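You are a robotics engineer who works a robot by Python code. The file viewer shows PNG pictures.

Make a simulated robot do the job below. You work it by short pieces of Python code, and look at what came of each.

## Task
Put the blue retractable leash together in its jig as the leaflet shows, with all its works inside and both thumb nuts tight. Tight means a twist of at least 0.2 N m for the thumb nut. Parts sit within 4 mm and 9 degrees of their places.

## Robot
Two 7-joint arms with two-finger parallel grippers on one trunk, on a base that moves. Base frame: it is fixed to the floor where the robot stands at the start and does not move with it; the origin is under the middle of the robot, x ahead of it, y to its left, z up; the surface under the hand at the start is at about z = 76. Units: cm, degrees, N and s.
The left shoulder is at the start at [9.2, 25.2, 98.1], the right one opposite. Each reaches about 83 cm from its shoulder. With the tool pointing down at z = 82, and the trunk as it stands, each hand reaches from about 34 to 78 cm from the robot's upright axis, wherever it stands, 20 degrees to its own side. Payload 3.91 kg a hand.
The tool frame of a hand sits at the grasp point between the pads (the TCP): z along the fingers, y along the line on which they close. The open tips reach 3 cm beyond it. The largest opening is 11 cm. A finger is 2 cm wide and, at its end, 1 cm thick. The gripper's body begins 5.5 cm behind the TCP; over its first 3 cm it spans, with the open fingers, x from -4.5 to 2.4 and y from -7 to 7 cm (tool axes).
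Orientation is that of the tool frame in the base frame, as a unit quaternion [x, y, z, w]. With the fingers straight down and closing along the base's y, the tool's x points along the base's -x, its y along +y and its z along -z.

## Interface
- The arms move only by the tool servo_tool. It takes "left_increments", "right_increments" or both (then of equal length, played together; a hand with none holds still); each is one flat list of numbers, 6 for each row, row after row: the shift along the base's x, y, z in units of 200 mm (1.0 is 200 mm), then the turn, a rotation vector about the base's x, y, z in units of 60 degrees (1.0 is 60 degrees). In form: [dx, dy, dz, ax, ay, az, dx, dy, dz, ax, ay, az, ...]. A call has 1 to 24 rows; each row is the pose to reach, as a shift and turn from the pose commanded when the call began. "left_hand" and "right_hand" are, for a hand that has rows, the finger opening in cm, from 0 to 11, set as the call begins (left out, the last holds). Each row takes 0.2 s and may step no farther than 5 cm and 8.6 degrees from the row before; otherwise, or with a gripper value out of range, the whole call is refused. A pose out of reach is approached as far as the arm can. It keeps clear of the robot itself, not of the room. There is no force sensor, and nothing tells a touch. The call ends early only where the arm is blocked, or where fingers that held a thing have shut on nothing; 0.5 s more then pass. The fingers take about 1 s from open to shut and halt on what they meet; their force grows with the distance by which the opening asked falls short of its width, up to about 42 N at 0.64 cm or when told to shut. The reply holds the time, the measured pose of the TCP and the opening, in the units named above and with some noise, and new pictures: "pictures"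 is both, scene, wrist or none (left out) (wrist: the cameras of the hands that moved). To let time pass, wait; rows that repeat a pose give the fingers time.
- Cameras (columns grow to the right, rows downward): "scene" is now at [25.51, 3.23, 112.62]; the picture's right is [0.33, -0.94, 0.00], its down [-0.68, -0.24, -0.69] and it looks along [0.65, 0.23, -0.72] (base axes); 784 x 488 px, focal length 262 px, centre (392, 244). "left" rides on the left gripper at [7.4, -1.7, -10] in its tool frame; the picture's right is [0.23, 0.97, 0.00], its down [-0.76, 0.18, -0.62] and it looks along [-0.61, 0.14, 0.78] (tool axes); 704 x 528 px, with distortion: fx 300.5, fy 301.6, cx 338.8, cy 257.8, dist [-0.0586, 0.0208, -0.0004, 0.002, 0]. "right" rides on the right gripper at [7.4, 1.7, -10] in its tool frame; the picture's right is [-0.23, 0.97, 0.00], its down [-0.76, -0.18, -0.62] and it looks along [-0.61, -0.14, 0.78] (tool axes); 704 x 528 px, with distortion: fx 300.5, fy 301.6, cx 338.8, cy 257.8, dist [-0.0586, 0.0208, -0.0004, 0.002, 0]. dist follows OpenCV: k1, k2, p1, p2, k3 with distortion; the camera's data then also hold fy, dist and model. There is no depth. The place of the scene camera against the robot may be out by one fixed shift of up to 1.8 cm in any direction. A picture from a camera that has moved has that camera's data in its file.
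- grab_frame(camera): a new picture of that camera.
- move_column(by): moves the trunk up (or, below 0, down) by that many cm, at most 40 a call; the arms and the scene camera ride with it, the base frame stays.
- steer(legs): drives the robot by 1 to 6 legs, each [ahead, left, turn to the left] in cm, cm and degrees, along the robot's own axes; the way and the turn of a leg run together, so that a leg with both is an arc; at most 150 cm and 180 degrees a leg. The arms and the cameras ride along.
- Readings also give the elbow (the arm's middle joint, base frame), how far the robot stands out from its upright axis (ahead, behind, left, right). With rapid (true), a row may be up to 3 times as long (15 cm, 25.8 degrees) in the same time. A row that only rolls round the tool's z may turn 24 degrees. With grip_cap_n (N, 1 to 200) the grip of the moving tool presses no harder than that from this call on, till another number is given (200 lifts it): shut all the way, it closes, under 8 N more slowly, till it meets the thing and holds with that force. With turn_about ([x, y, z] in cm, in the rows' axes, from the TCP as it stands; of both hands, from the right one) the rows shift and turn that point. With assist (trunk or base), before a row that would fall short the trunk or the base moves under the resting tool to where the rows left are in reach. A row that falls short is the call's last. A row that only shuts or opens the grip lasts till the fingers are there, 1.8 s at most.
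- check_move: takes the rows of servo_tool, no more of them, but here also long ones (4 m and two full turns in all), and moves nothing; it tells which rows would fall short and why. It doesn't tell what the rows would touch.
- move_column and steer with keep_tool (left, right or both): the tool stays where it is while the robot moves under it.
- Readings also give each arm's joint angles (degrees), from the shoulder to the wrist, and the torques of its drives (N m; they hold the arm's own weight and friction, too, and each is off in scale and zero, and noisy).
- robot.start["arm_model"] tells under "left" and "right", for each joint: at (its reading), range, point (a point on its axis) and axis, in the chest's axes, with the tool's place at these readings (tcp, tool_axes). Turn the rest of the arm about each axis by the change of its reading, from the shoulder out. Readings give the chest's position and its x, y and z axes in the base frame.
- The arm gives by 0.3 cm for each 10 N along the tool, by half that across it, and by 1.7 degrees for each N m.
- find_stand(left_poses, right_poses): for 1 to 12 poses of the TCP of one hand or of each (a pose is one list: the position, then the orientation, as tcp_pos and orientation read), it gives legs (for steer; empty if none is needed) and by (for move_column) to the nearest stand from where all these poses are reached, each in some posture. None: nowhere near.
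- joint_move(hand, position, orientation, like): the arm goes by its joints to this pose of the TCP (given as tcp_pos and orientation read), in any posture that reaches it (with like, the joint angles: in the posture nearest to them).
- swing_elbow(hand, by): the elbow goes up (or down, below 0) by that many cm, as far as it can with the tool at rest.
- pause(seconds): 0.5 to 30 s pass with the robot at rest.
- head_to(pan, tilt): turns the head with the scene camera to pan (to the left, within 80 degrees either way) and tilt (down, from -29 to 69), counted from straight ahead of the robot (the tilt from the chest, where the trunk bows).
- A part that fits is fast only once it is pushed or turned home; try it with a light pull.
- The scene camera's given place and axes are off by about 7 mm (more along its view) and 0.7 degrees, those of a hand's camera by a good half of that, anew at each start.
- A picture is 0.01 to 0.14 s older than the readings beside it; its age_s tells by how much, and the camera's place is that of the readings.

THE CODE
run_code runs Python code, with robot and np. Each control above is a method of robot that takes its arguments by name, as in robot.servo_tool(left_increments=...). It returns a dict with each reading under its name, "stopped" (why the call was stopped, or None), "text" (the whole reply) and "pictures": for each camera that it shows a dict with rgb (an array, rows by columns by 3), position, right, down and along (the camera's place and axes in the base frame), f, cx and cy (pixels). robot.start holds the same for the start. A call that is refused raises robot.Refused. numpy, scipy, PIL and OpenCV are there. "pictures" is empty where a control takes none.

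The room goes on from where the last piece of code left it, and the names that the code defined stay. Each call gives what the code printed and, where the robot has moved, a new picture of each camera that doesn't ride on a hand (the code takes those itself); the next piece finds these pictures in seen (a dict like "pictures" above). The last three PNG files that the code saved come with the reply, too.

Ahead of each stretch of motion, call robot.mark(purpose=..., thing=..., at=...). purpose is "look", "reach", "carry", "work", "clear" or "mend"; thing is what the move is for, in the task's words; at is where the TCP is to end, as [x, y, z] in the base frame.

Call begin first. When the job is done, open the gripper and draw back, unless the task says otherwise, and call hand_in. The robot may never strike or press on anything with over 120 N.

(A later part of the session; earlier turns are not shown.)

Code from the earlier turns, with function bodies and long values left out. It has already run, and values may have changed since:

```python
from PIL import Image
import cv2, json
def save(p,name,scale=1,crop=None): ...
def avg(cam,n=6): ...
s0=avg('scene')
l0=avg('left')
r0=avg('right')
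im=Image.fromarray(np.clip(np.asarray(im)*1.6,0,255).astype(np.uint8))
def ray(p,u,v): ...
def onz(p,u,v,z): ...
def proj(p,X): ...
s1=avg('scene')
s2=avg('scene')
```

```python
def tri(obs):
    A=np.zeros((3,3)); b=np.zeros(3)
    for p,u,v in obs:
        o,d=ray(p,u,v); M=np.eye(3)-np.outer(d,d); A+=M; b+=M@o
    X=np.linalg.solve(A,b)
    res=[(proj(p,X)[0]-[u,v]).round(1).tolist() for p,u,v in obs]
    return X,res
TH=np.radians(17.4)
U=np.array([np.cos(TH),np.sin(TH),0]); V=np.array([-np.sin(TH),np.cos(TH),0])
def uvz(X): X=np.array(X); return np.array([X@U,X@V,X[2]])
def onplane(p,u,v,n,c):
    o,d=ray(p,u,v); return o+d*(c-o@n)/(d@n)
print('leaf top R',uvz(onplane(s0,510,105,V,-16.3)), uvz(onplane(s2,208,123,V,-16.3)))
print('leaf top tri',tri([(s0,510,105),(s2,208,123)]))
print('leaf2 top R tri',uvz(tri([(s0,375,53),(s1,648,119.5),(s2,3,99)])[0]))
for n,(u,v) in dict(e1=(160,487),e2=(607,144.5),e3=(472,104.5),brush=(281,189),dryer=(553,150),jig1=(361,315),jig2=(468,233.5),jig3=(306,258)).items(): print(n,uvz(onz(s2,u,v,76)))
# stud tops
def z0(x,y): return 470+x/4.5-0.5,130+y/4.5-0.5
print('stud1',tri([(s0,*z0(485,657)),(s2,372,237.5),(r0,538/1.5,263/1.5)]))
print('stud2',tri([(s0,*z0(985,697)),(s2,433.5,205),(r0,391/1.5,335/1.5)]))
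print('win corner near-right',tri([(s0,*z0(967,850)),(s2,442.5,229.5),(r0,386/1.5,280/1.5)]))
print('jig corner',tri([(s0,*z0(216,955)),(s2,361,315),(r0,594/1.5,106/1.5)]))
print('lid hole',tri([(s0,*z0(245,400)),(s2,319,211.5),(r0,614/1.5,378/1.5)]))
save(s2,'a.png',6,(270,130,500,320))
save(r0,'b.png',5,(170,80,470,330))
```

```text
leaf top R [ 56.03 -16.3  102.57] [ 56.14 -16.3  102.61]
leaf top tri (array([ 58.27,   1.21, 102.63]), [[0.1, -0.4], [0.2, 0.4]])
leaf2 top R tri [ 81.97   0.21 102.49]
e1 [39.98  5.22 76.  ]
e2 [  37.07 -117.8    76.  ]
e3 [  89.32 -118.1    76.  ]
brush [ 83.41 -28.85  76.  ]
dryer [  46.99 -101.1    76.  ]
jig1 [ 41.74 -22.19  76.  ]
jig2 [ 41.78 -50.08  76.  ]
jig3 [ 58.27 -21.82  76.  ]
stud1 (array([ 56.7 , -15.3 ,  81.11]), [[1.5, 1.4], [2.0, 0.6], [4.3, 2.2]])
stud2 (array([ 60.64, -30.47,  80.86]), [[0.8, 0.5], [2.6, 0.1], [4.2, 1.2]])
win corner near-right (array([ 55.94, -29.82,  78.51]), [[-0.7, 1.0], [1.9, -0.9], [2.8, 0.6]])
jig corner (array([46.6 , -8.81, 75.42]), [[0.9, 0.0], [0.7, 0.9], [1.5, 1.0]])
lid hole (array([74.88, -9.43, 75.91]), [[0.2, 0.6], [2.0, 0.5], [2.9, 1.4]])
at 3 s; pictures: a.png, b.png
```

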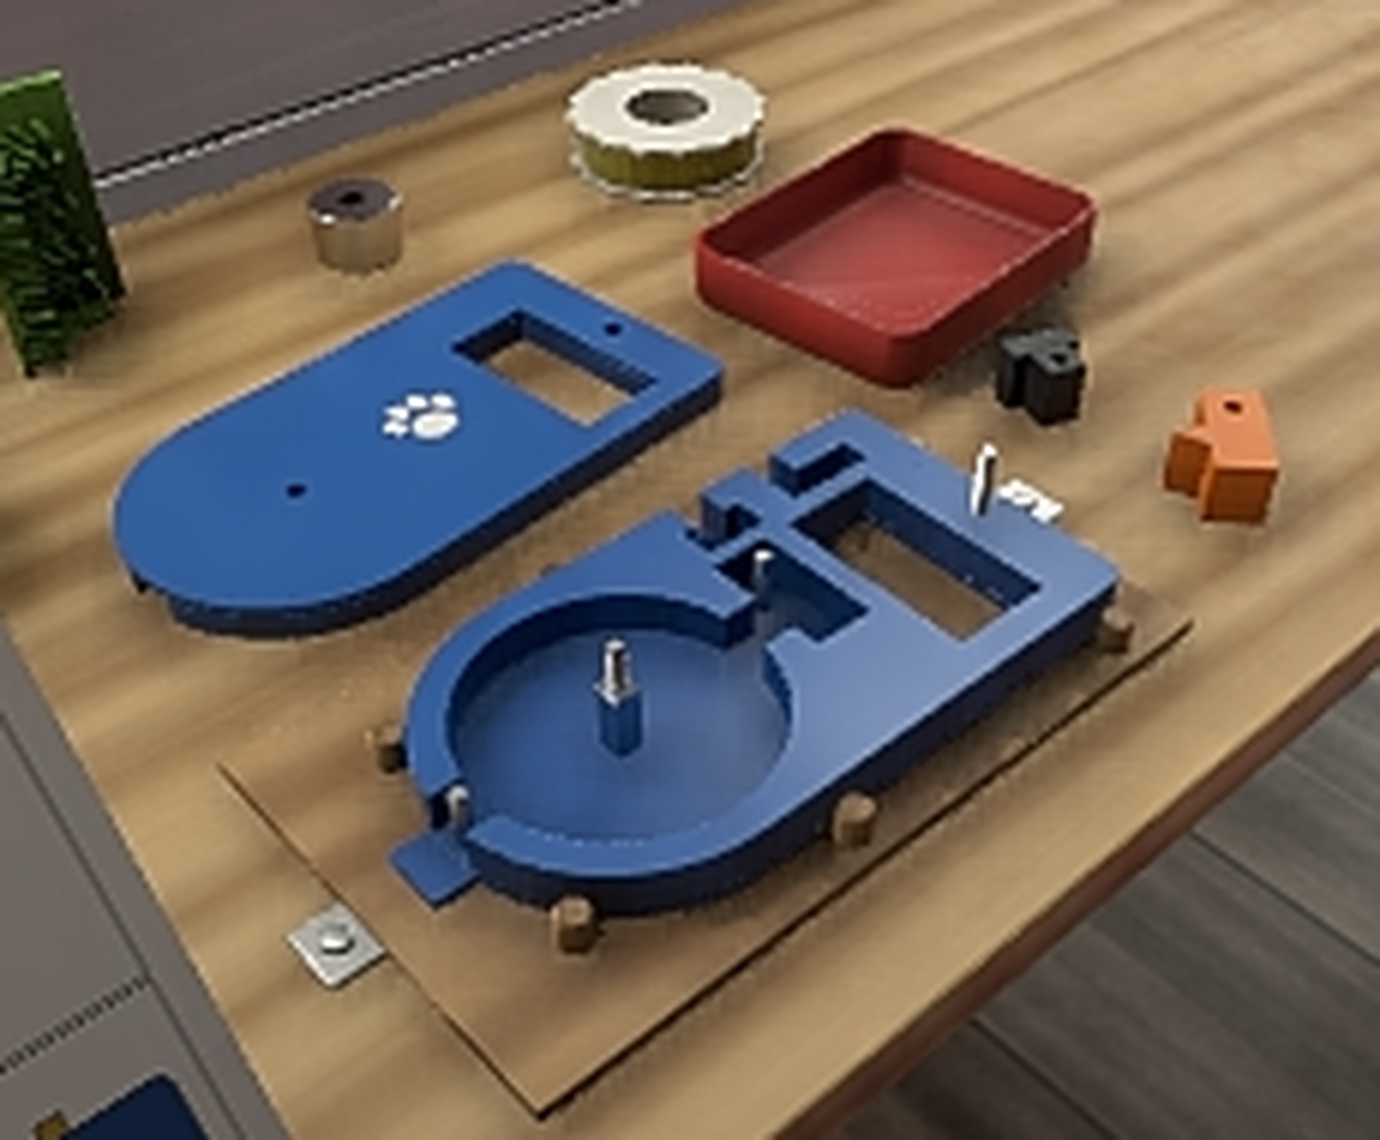

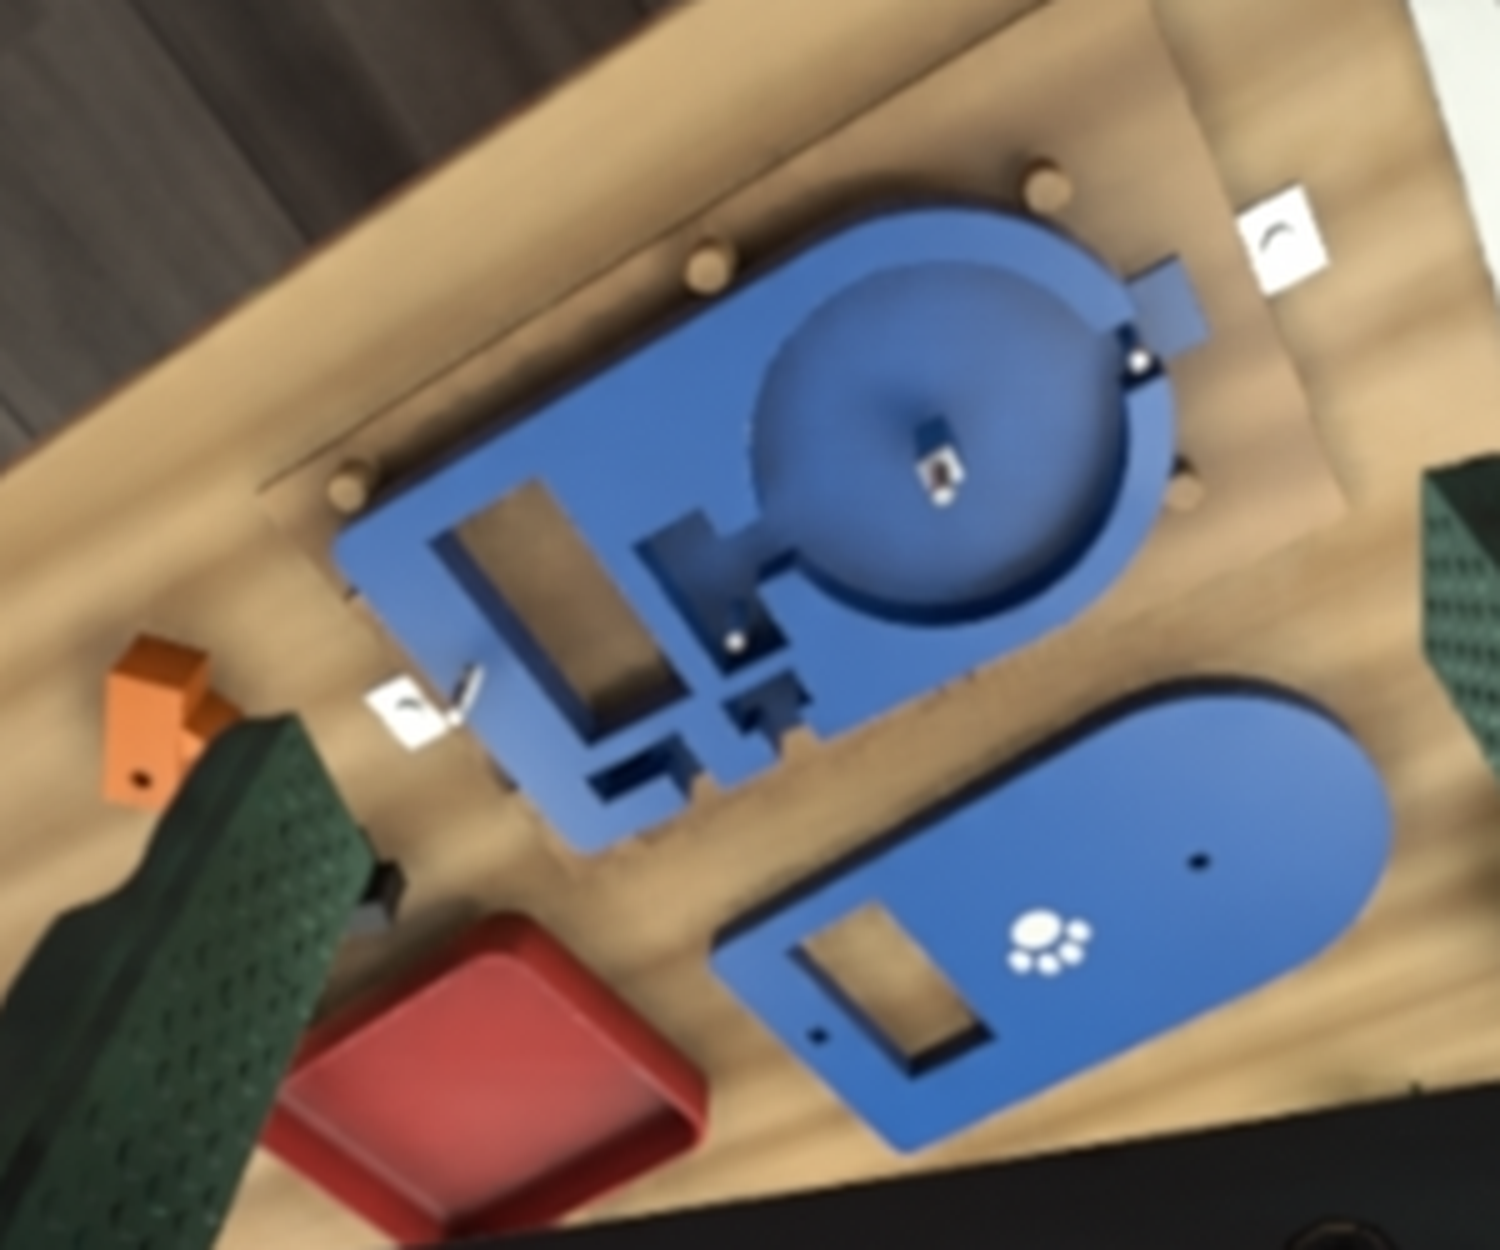

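```python
from scipy.spatial.transform import Rotation as Rot, Slerp
from scipy.optimize import least_squares
for i in range(5):
    r=robot.grab_frame(camera='right')
    print({k:(v if k!='pictures' else (v['right']['position'].tolist(),v['right']['along'].tolist())) for k,v in r.items() if k not in('text',)})
def Rdown(yaw): # tool pointing down, yaw (deg) about base z from the default
    return Rot.from_euler('z',yaw,degrees=True)*Rot.from_quat([0,1,0,0])
def W(u,v,z): return u*U+v*V+np.array([0,0,z])
def pose(u,v,z,yaw): return list(map(float,W(u,v,z)))+list(map(float,Rdown(17.4+yaw).as_quat()))
r=robot.find_stand(right_poses=[pose(82,-43,80,0),pose(82,-43,90,0),pose(79,-60,80,0),pose(49.5,-31.6,81,0),pose(49.5,-31.6,92,0),pose(44.5,-57,80,0),pose(49.5,-25,81,0)])
print(r)
```

```text
{'stopped': None, 'taken': '', 'pictures': ([40.37, -14.66, 117.82], [0.6071, -0.1423, -0.7818])}
{'stopped': None, 'taken': '', 'pictures': ([40.37, -14.66, 117.82], [0.6071, -0.1423, -0.7818])}
{'stopped': None, 'taken': '', 'pictures': ([40.37, -14.66, 117.82], [0.6071, -0.1423, -0.7818])}
{'stopped': None, 'taken': '', 'pictures': ([40.37, -14.66, 117.82], [0.6071, -0.1423, -0.7818])}
{'stopped': None, 'taken': '', 'pictures': ([40.37, -14.66, 117.82], [0.6071, -0.1423, -0.7818])}
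{'stopped': None, 'text': 'legs: [[30.0, -15.0, 0.0], [0.0, 0.0, 15.0]]\nby: 20.0', 'legs': [[30.0, -15.0, 0.0], [0.0, 0.0, 15.0]], 'by': 20.0, 'pictures': {}}
at 3 s; pictures: scene
```

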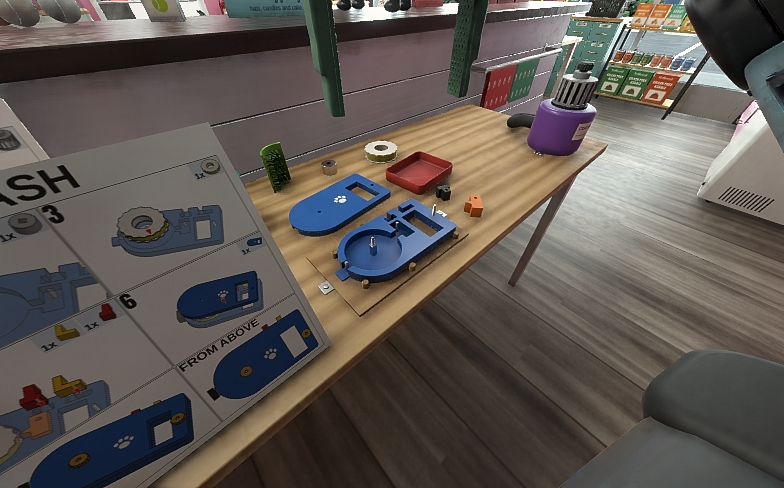

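```python
AM=robot.start['arm_model']
def fk(side,q,allpts=False):
    m=AM[side]; R=np.eye(3); t=np.zeros(3); pts=[]; axs=[]
    for i in range(7):
        a=np.array(m['axis'][i]); a=a/np.linalg.norm(a); p=np.array(m['point'][i])
        pts.append(R@p+t); axs.append(R@a)
        Ri=Rot.from_rotvec(a*np.radians(q[i]-m['at'][i])).as_matrix()
        t=R@(p-Ri@p)+t; R=R@Ri
    P=R@np.array(m['tcp'])+t; RT=R@np.array(m['tool_axes']).T
    return (P,RT,np.array(pts),np.array(axs)) if allpts else (P,RT)
C0=np.array(robot.start['chest position']); CA0=np.array(robot.start['chest axes']).T
def chest_for(u,v,head):
    Rz=Rot.from_euler('z',head,degrees=True).as_matrix()
    return W(u,v,0)+Rz@C0, Rz@CA0
def ik(side,P,R,chest,q0,wq=0.002):
    c,A=chest; lo,hi=np.array(AM[side]['range']).T
    q0=np.clip(q0,lo+0.01,hi-0.01)
    def f(q):
        p,r=fk(side,q); 
        return np.r_[c+A@p-P, 30*Rot.from_matrix((A@r)@R.as_matrix().T).as_rotvec(), wq*(q-q0)]
    s=least_squares(f,q0,bounds=(lo,hi))
    pts=fk(side,s.x,True)[2]
    return s.x,np.linalg.norm(s.fun[:6]),c+A@pts[3]
p,r=fk('right',robot.start['right_joint angles']); print(C0+CA0@p, CA0@r)
for st in [(9,-27,32.4),(11,-27,32.4),(14,-25,17.4)]:
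    ch=chest_for(*st); q=np.array(robot.start['right_joint angles']); print(st)
    for (u,v,z,y) in [(70,-40,98,0),(82,-43,90,0),(82,-43,80,0),(49.5,-31.6,92,0),(49.5,-31.6,81,0),(79,-60,90,0),(79,-60,80,0),(44.5,-57,90,0),(44.5,-57,80,0),(49.5,-25,81,0)]:
        q,e,el=ik('right',W(u,v,z),Rdown(17.4+y),ch,q); print((u,v,z,y),q.round(0),round(e,2),uvz(el))
```

```text
[ 47.86 -16.46 107.76] [[-1.  0. -0.]
 [ 0.  1. -0.]
 [ 0. -0. -1.]]
(9, -27, 32.4)
(70, -40, 98, 0) [ 145.   45.  -85.   88.  -77.  109. -120.] 0.0 [ 53.19 -63.67 106.55]
(82, -43, 90, 0) [ 138.   37.  -90.   58.  -86.  100. -144.] 0.0 [ 55.92 -58.57 103.53]
(82, -43, 80, 0) [ 129.   39.  -92.   62.  -88.   90. -142.] 0.0 [ 56.02 -59.66  98.99]
(49.5, -31.6, 92, 0) [149.  42. -88. 129. -67.  93. -78.] 0.0 [ 53.36 -62.1  108.36]
(49.5, -31.6, 81, 0) [138.  43. -98. 134. -84.  84. -74.] 0.0 [ 54.86 -61.86 102.75]
(79, -60, 90, 0) [ 143.   58.  -97.   67.  -84.  100. -156.] 0.0 [ 50.16 -69.55 103.58]
(79, -60, 80, 0) [ 134.   60. -100.   71.  -85.   88. -155.] 0.0 [ 49.96 -70.41 100.  ]
(44.5, -57, 90, 0) [ 139.   99.  -72.  144.  -65.  109. -116.] 1.18 [ 30.35 -81.89  98.48]
(44.5, -57, 80, 0) [ 107.  104.  -70.  144.  -84.   87. -125.] 3.31 [ 28.38 -82.07 100.93]
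(49.5, -25, 81, 0) [121.  30. -80. 125. -90.  99. -70.] 0.0 [ 57.21 -54.54  95.47]
(11, -27, 32.4)
(70, -40, 98, 0) [ 146.   47.  -84.   93.  -76.  109. -116.] 0.0 [ 54.71 -64.63 106.43]
(82, -43, 90, 0) [ 138.   40.  -90.   66.  -85.  100. -139.] 0.0 [ 57.27 -60.58 103.38]
(82, -43, 80, 0) [ 129.   42.  -92.   70.  -88.   90. -138.] 0.0 [ 57.33 -61.54  98.99]
(49.5, -31.6, 92, 0) [150.  42. -87. 132. -65.  92. -74.] 0.0 [ 55.3  -61.83 108.86]
(49.5, -31.6, 81, 0) [138.  42. -98. 137. -84.  84. -70.] 0.0 [ 57.01 -61.37 103.06]
(79, -60, 90, 0) [ 144.   61.  -97.   74.  -84.  100. -153.] 0.0 [ 50.8  -71.2  103.35]
(79, -60, 80, 0) [ 135.   63. -100.   77.  -86.   88. -152.] 0.0 [ 50.57 -71.97 100.03]
(44.5, -57, 90, 0) [ 129.  102.  -61.  144.  -62.  108. -118.] 2.62 [ 30.83 -82.11  99.41]
(44.5, -57, 80, 0) [  89.  109.  -57.  144.  -81.   80. -128.] 4.87 [ 29.23 -81.69 104.55]
(49.5, -25, 81, 0) [115.  27. -75. 128. -92. 104. -66.] 0.0 [ 59.05 -53.46  92.86]
(14, -25, 17.4)
(70, -40, 98, 0) [ 145.   29.  -84.   84.  -75.  106. -121.] 0.0 [ 52.21 -63.51 107.9 ]
(82, -43, 90, 0) [ 137.   18.  -90.   51.  -84.   99. -146.] 0.0 [ 55.2  -57.51 104.11]
(82, -43, 80, 0) [ 129.   20.  -93.   56.  -87.   89. -144.] 0.0 [ 55.44 -58.72  99.17]
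(49.5, -31.6, 92, 0) [150.  26. -87. 125. -66.  89. -81.] 0.0 [ 51.78 -62.37 110.37]
(49.5, -31.6, 81, 0) [139.  25. -98. 130. -83.  81. -76.] 0.0 [ 53.85 -61.83 104.41]
(79, -60, 90, 0) [ 141.   40.  -97.   63.  -81.   97. -157.] 0.0 [ 49.85 -69.2  104.74]
(79, -60, 80, 0) [ 133.   42.  -99.   67.  -84.   87. -155.] 0.0 [ 49.89 -70.14 100.42]
(44.5, -57, 90, 0) [ 146.   82.  -82.  144.  -66.  103. -115.] 0.6 [ 30.04 -82.82 100.97]
(44.5, -57, 80, 0) [ 113.   84.  -74.  144.  -86.   93. -120.] 2.68 [ 29.6  -83.02  97.45]
(49.5, -25, 81, 0) [122.  13. -82. 122. -91.  98. -72.] 0.0 [ 56.15 -54.83  95.7 ]
at 3 s; pictures: none, as the robot has not moved
```

```python
from PIL import ImageDraw
def ortho(p,uc,vc,z,half,ppc=40,gain=1.0,gamma=1.0,grid=1,name=None,halfv=None):
    # top view in table frame: up = +u, right = -v
    halfv=halfv or half
    nu=int(2*half*ppc); nv=int(2*halfv*ppc)
    uu=uc+half-(np.arange(nu)+0.5)/ppc; vv=vc+halfv-(np.arange(nv)+0.5)/ppc
    UU,VV=np.meshgrid(uu,vv,indexing='ij')
    X=UU.reshape(-1,1)*U+VV.reshape(-1,1)*V+np.array([0,0,z])
    px=proj(p,X).reshape(nu,nv,2).astype(np.float32)
    im=cv2.remap(np.asarray(p['rgb']).astype(np.float32),px[...,0],px[...,1],cv2.INTER_CUBIC)
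    im=np.clip(255*(np.clip(im,0,255)/255*gain)**gamma,0,255).astype(np.uint8)
    im=Image.fromarray(im); d=ImageDraw.Draw(im)
    if grid:
        for a in np.arange(np.ceil((uc-half)/grid)*grid,uc+half,grid):
            y=(uc+half-a)*ppc; d.text((2,y-5),'%g'%a,fill=(255,255,0))
            for b in np.arange(np.ceil((vc-halfv)/grid)*grid,vc+halfv,grid):
                x=(vc+halfv-b)*ppc; d.line([x-2,y,x+2,y],fill=(0,255,0)); d.line([x,y-2,x,y+2],fill=(0,255,0))
        for b in np.arange(np.ceil((vc-halfv)/grid)*grid,vc+halfv,grid):
            x=(vc+halfv-b)*ppc; d.text((x-8,2),'%g'%b,fill=(255,255,0))
    if name: im.save(name)
    return im
def hcat(ims,name):
    w=sum(i.width for i in ims); h=max(i.height for i in ims); o=Image.new('RGB',(w,h)); x=0
    for i in ims: o.paste(i,(x,0)); x+=i.width
    o.save(name); return o
hcat([ortho(p,48.5,-57,78.7,9,50,gamma=0.6,halfv=6) for p in (s0,s2)],'a.png')
hcat([ortho(p,80,-51,78.7,7,28,grid=2,halfv=14) for p in (s0,s2)],'b.png')
ortho(r0,49.5,-36,77.6,9,50,halfv=15,name='c.png')
```

```text
at 3 s; pictures: a.png, b.png, c.png
```

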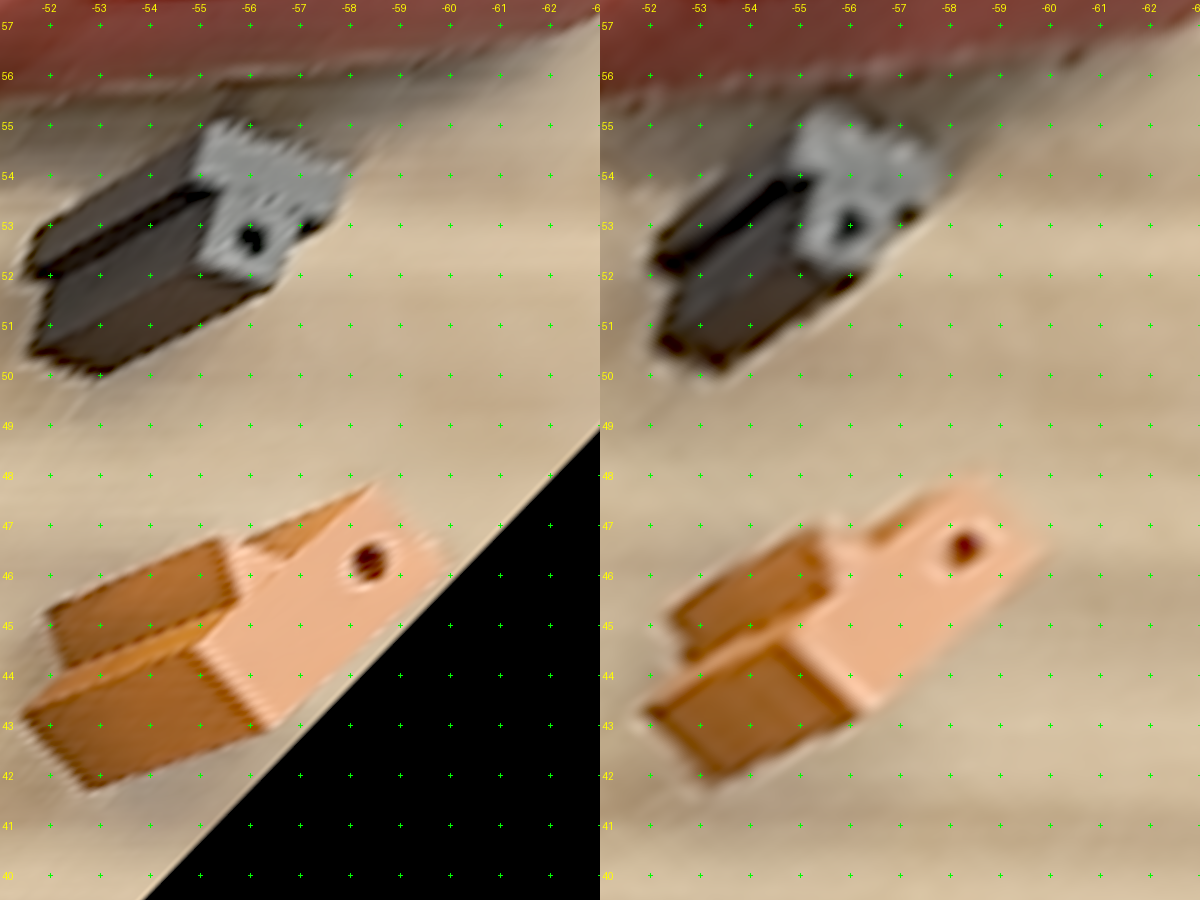

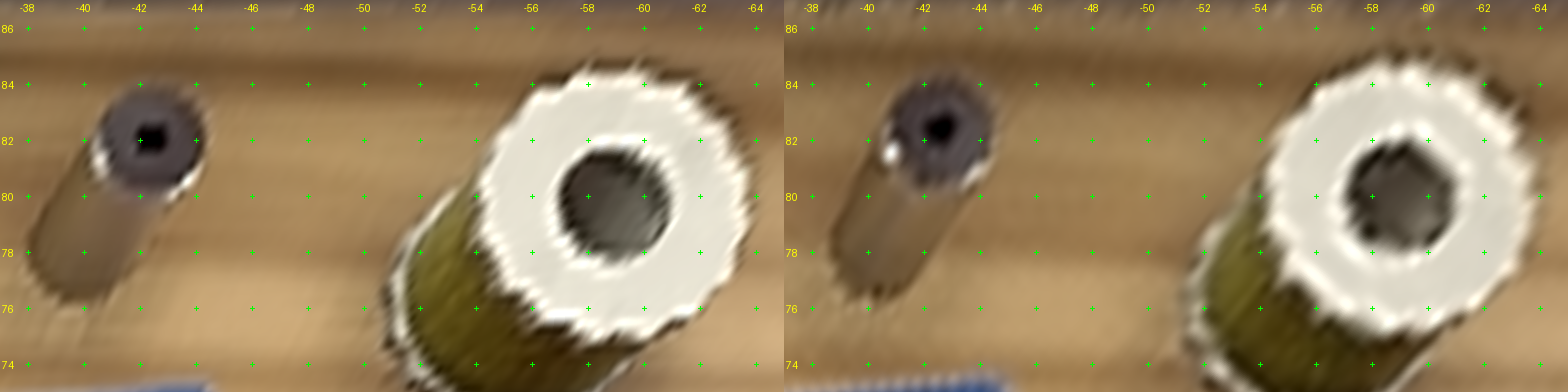

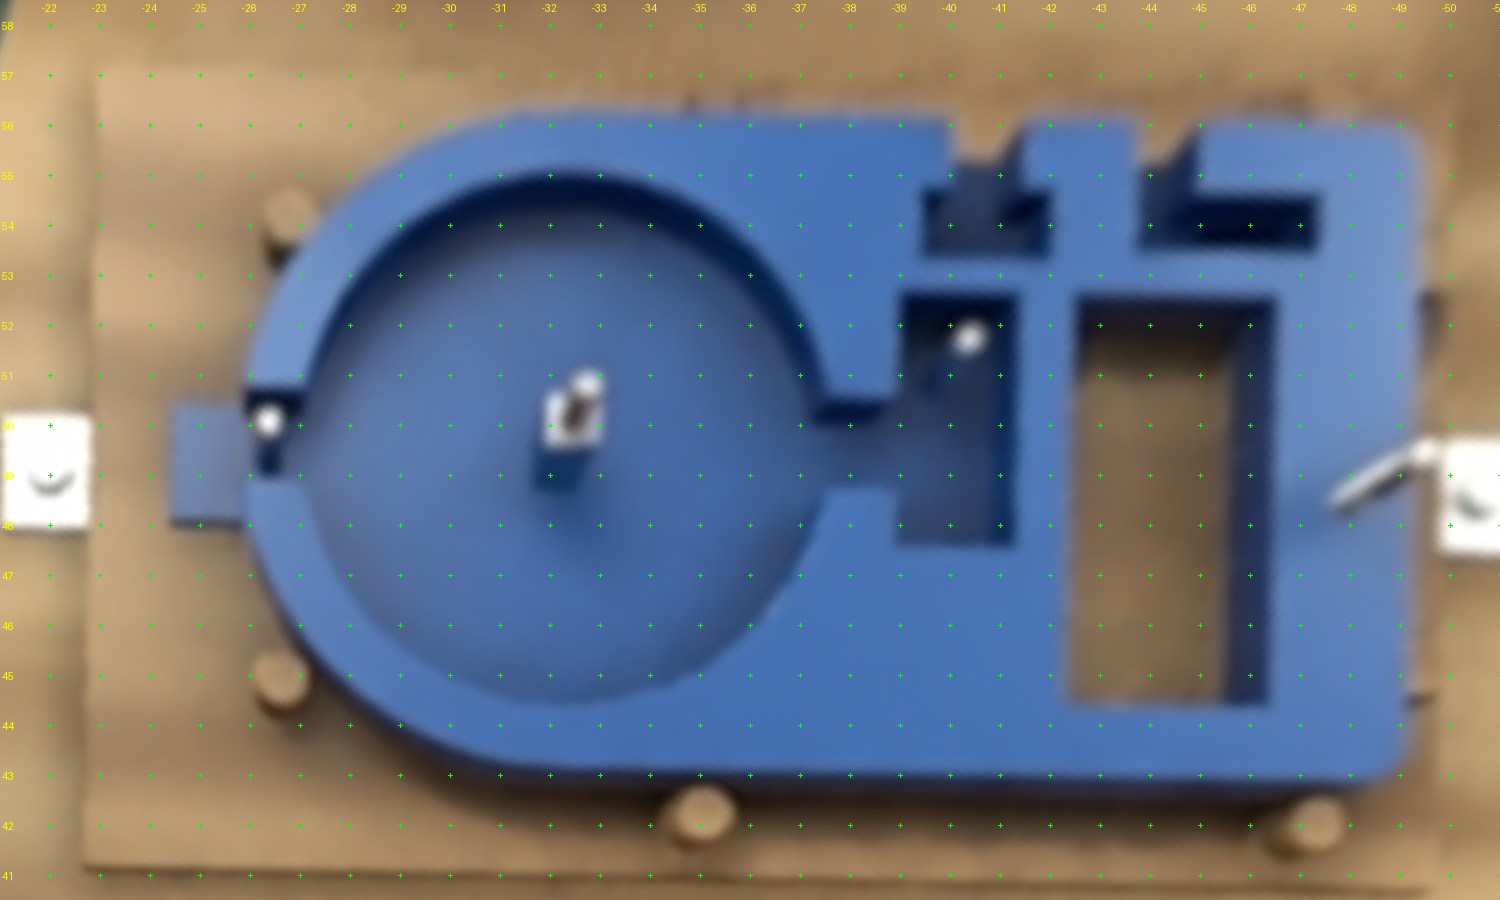

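```python
lo,hi=np.array(AM['right']['range']).T
seq=[(70,-40,98,0),(82.2,-42.5,88,0),(82.2,-42.5,80,0),(49.7,-32,89,0),(49.7,-32,80,0),(79.8,-59,88,-15),(79.8,-59,80.5,-15),(46.3,-58.2,88,-48),(46.3,-58.2,80.5,-48),(51.5,-40,88,0),(51.5,-40,81,0),(54,-56.4,88,-19),(54,-56.4,80.5,-19),(50,-40,88,40),(49.8,-25,88,90),(49.8,-25,81,90)]
for head in (25,32.4,40):
  for su,sv in [(21.5,-43),(21.5,-47),(22.5,-45),(20.5,-46)]:
    a=np.radians(head-17.4); off=np.array([9.2*np.cos(a)+25.2*np.sin(a),9.2*np.sin(a)-25.2*np.cos(a)])
    st=(su-off[0],sv-off[1],head)
    ch=chest_for(*st); q=np.array(robot.start['right_joint angles']); out=[]
    for (u,v,z,y) in seq:
        q,e,el=ik('right',W(u,v,z),Rdown(17.4+y),ch,q); m=np.minimum(q-lo,hi-q); out.append('%d:%.0f%s'%(m.argmin()+1,m.min(),'!' if e>0.1 else ''))
    print(np.round(st,1),(su,sv),' '.join(out))
```

```text
[  9.  -19.2  25. ] (21.5, -43) 6:6 7:16 7:18 4:13 4:9 7:16 7:18 6:9 4:7 4:12 4:9 6:12 4:20 4:9 7:2 7:2
[  9.  -23.2  25. ] (21.5, -47) 6:7 6:18 7:21 4:16 4:13 6:18 7:24 4:6 4:3 4:13 4:11 6:13 4:17 4:10 7:4 7:5
[ 10.  -21.2  25. ] (22.5, -45) 6:7 6:17 7:22 4:12 4:9 6:18 7:23 4:6 4:3 4:10 4:8 6:12 4:16 4:8 7:5 7:6
[  8.  -22.2  25. ] (20.5, -46) 6:7 7:15 7:17 4:17 4:14 6:18 7:20 4:9 4:6 4:15 4:12 6:13 4:19 4:12 7:2 7:2
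[  6.1 -21.   32.4] (21.5, -43) 6:5 7:16 7:18 4:13 4:9 7:16 7:18 6:8 4:7 4:12 4:9 6:10 4:20 4:9 7:2 7:2
[  6.1 -25.   32.4] (21.5, -47) 6:6 6:17 7:21 4:16 4:13 6:18 7:24 4:6 4:3 4:13 4:11 6:11 4:17 4:10 7:4 7:5
[  7.1 -23.   32.4] (22.5, -45) 6:6 6:17 7:22 4:12 4:9 6:17 7:23 4:6 4:3 4:10 4:8 6:10 4:16 4:7 7:5 7:6
[  5.1 -24.   32.4] (20.5, -46) 6:6 7:15 7:17 4:17 4:14 6:18 7:20 4:9 4:6 4:15 4:12 6:11 4:19 4:12 7:2 7:2
[  3.3 -23.3  40. ] (21.5, -43) 6:4 7:16 7:18 4:13 4:9 6:16 7:18 6:7 4:7 4:12 4:9 6:9 4:20 4:9 7:2 7:2
[  3.3 -27.3  40. ] (21.5, -47) 6:5 6:17 7:21 4:16 4:13 6:17 7:24 4:6 4:3 4:13 4:11 6:10 4:17 4:10 7:4 7:5
[  4.3 -25.3  40. ] (22.5, -45) 6:4 6:17 7:22 4:12 4:9 6:16 7:23 4:6 4:3 4:10 4:8 6:9 4:16 4:7 7:5 7:6
[  2.3 -26.3  40. ] (20.5, -46) 6:5 7:15 7:17 4:17 4:14 6:17 7:20 6:8 4:6 4:15 4:12 6:10 4:19 4:12 7:2 7:2
at 3 s; pictures: none, as the robot has not moved
```

```python
ST=dict(robot.start)
def upd(r):
    for k,v in r.items():
        if k not in('pictures',): ST[k]=v
    return r
def leg_to(X,head):
    x,y,h=ST['robot x, y, heading']; th=np.radians(head-h); h=np.radians(h)
    d=np.array([[np.cos(h),np.sin(h)],[-np.sin(h),np.cos(h)]])@(np.array(X[:2])-[x,y])
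    if abs(th)>1e-4:
        M=np.array([[np.sin(th),-(1-np.cos(th))],[1-np.cos(th),np.sin(th)]])/th; d=np.linalg.solve(M,d)
    return [float(d[0]),float(d[1]),float(np.degrees(th))]
leg=leg_to(W(7,-24,0),30); print(leg)
robot.mark(purpose='reach',thing='spring drum of the leash',at=list(map(float,W(57.4,-29.6,107.8))))
r=upd(robot.steer(legs=[leg])); print(r['text'])
s3=avg('scene'); r1=avg('right'); save(r1,'a.png',1.5); save(s3,'b.png',2)
print(r1['position'],s3['position'])
```

```text
[7.845832223804176, -24.09184369214328, 29.999999999999996]
time_s: 6.2
left_tcp_pos: [37.08, 23.07, 100.53]
left_orientation: [-0.258, 0.966, 0.0, 0.001]
left_grip_width: 11.01
left_joint angles: [143.6, 54.7, -70.1, 115.1, -64.9, 115.2, -112.1]
left_joint torques: [15.27, -1.92, 5.04, -2.24, -0.01, -0.03, -0.13]
left_elbow: [14.04, 37.67, 105.23]
right_tcp_pos: [63.12, -11.45, 107.84]
right_orientation: [-0.258, 0.966, 0.0, 0.0]
right_grip_width: 11.0
right_joint angles: [154.4, 32.5, -77.4, 91.6, -63.5, 115.2, -112.2]
right_joint torques: [15.16, 0.38, 6.02, -1.29, 0.13, -0.07, -0.17]
right_elbow: [63.95, -38.38, 112.53]
trunk travel left (down, up): [-24.0, 27.4]
robot x, y, heading: [13.32, -21.02, 29.6]
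stands out: [52.7, 32.2, 58.1, 47.9]
chest position: [20.05, -17.26, 99.38]
chest axes: [[0.6953, 0.3985, -0.5981], [-0.4975, 0.8674, -0.0004], [0.5186, 0.2979, 0.8015]]
head pan, tilt: [-24.9, 45.0]
[ 55.91 -13.57 117.69] [ 37.57 -12.09 112.85]
at 6 s; pictures: scene, a.png, b.png
```

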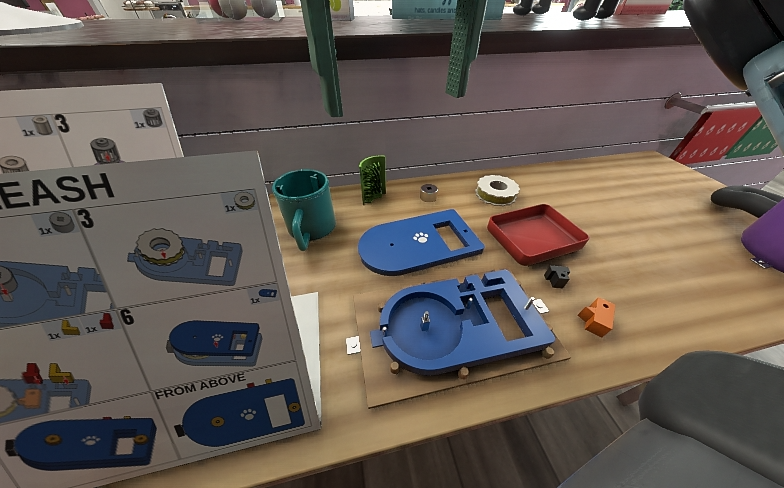

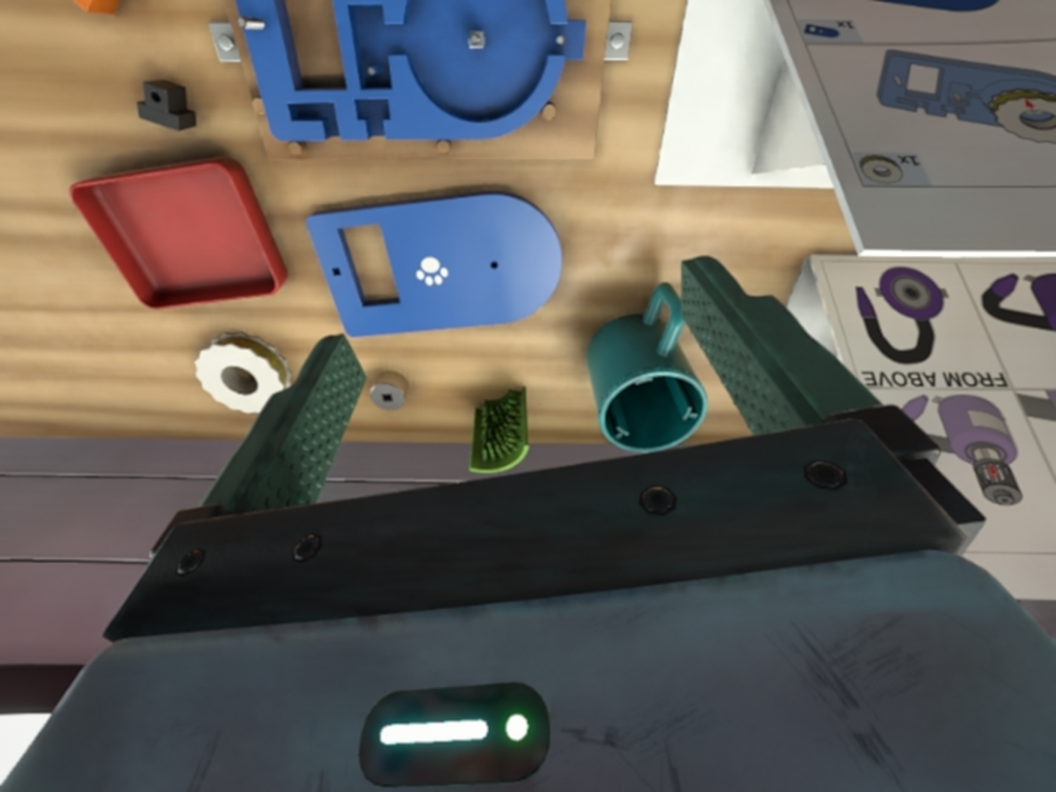

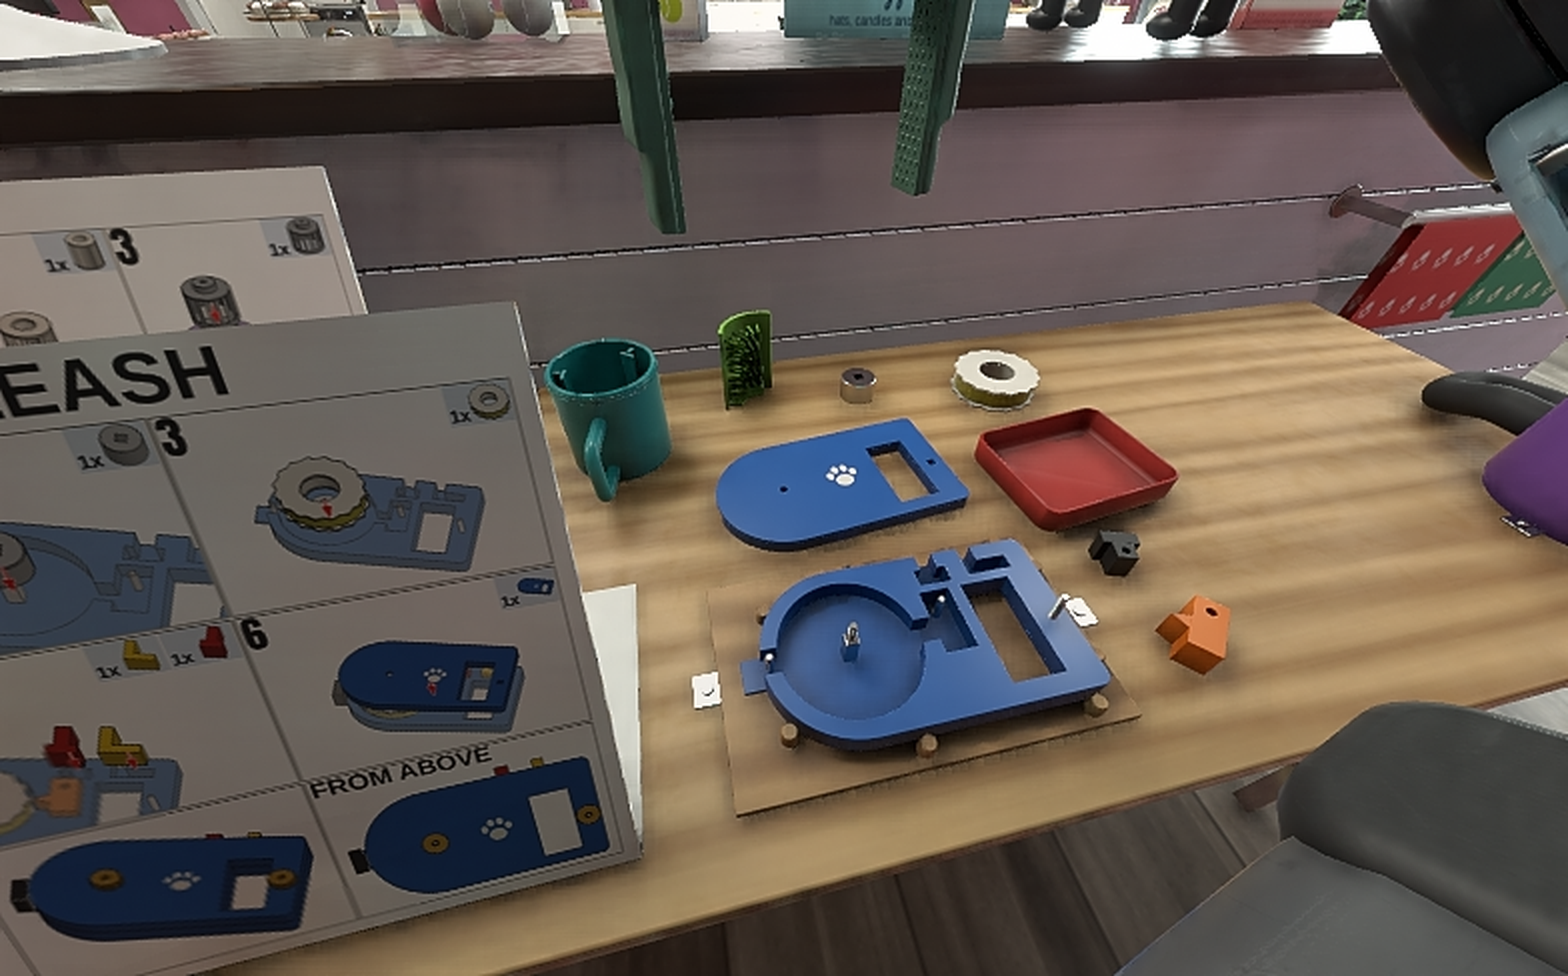

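```python
hcat([ortho(p,82,-42.5,78.6,4,80) for p in (r1,s3)],'a.png')
hcat([ortho(p,54,-56.5,78.6,4,80,gamma=0.6) for p in (r1,s3)],'b.png')
ortho(r1,52,-36,77.6,9,50,halfv=15,name='c.png')
print(uvz(tri([(r1,387/1.5,397/1.5),(s3,429,188),(s0,*z0(394,203))])[0]))
print(robot.check_move(right_increments=[1.3,0,-1,0,0,0])['text'])
print(robot.check_move(right_increments=[1.3,-0.75,-1,0,0,0])['text'])
print(robot.check_move(right_increments=[1.3,0.75,-1,0,0,0])['text'])
```

```text
[ 82.92 -43.48  77.89]
every row is in reach
every row is in reach
right hand would fall short: row 1 (row 1: the arm is stretched; short by 7.4 cm and 0.0 degrees; no clear posture reaches the last pose from here; it does with the base 20.0 cm ahead and 0.0 to the left; with assist the robot looks for a place from which the rows are in reach)
at 6 s; pictures: scene, a.png, b.png, c.png
```

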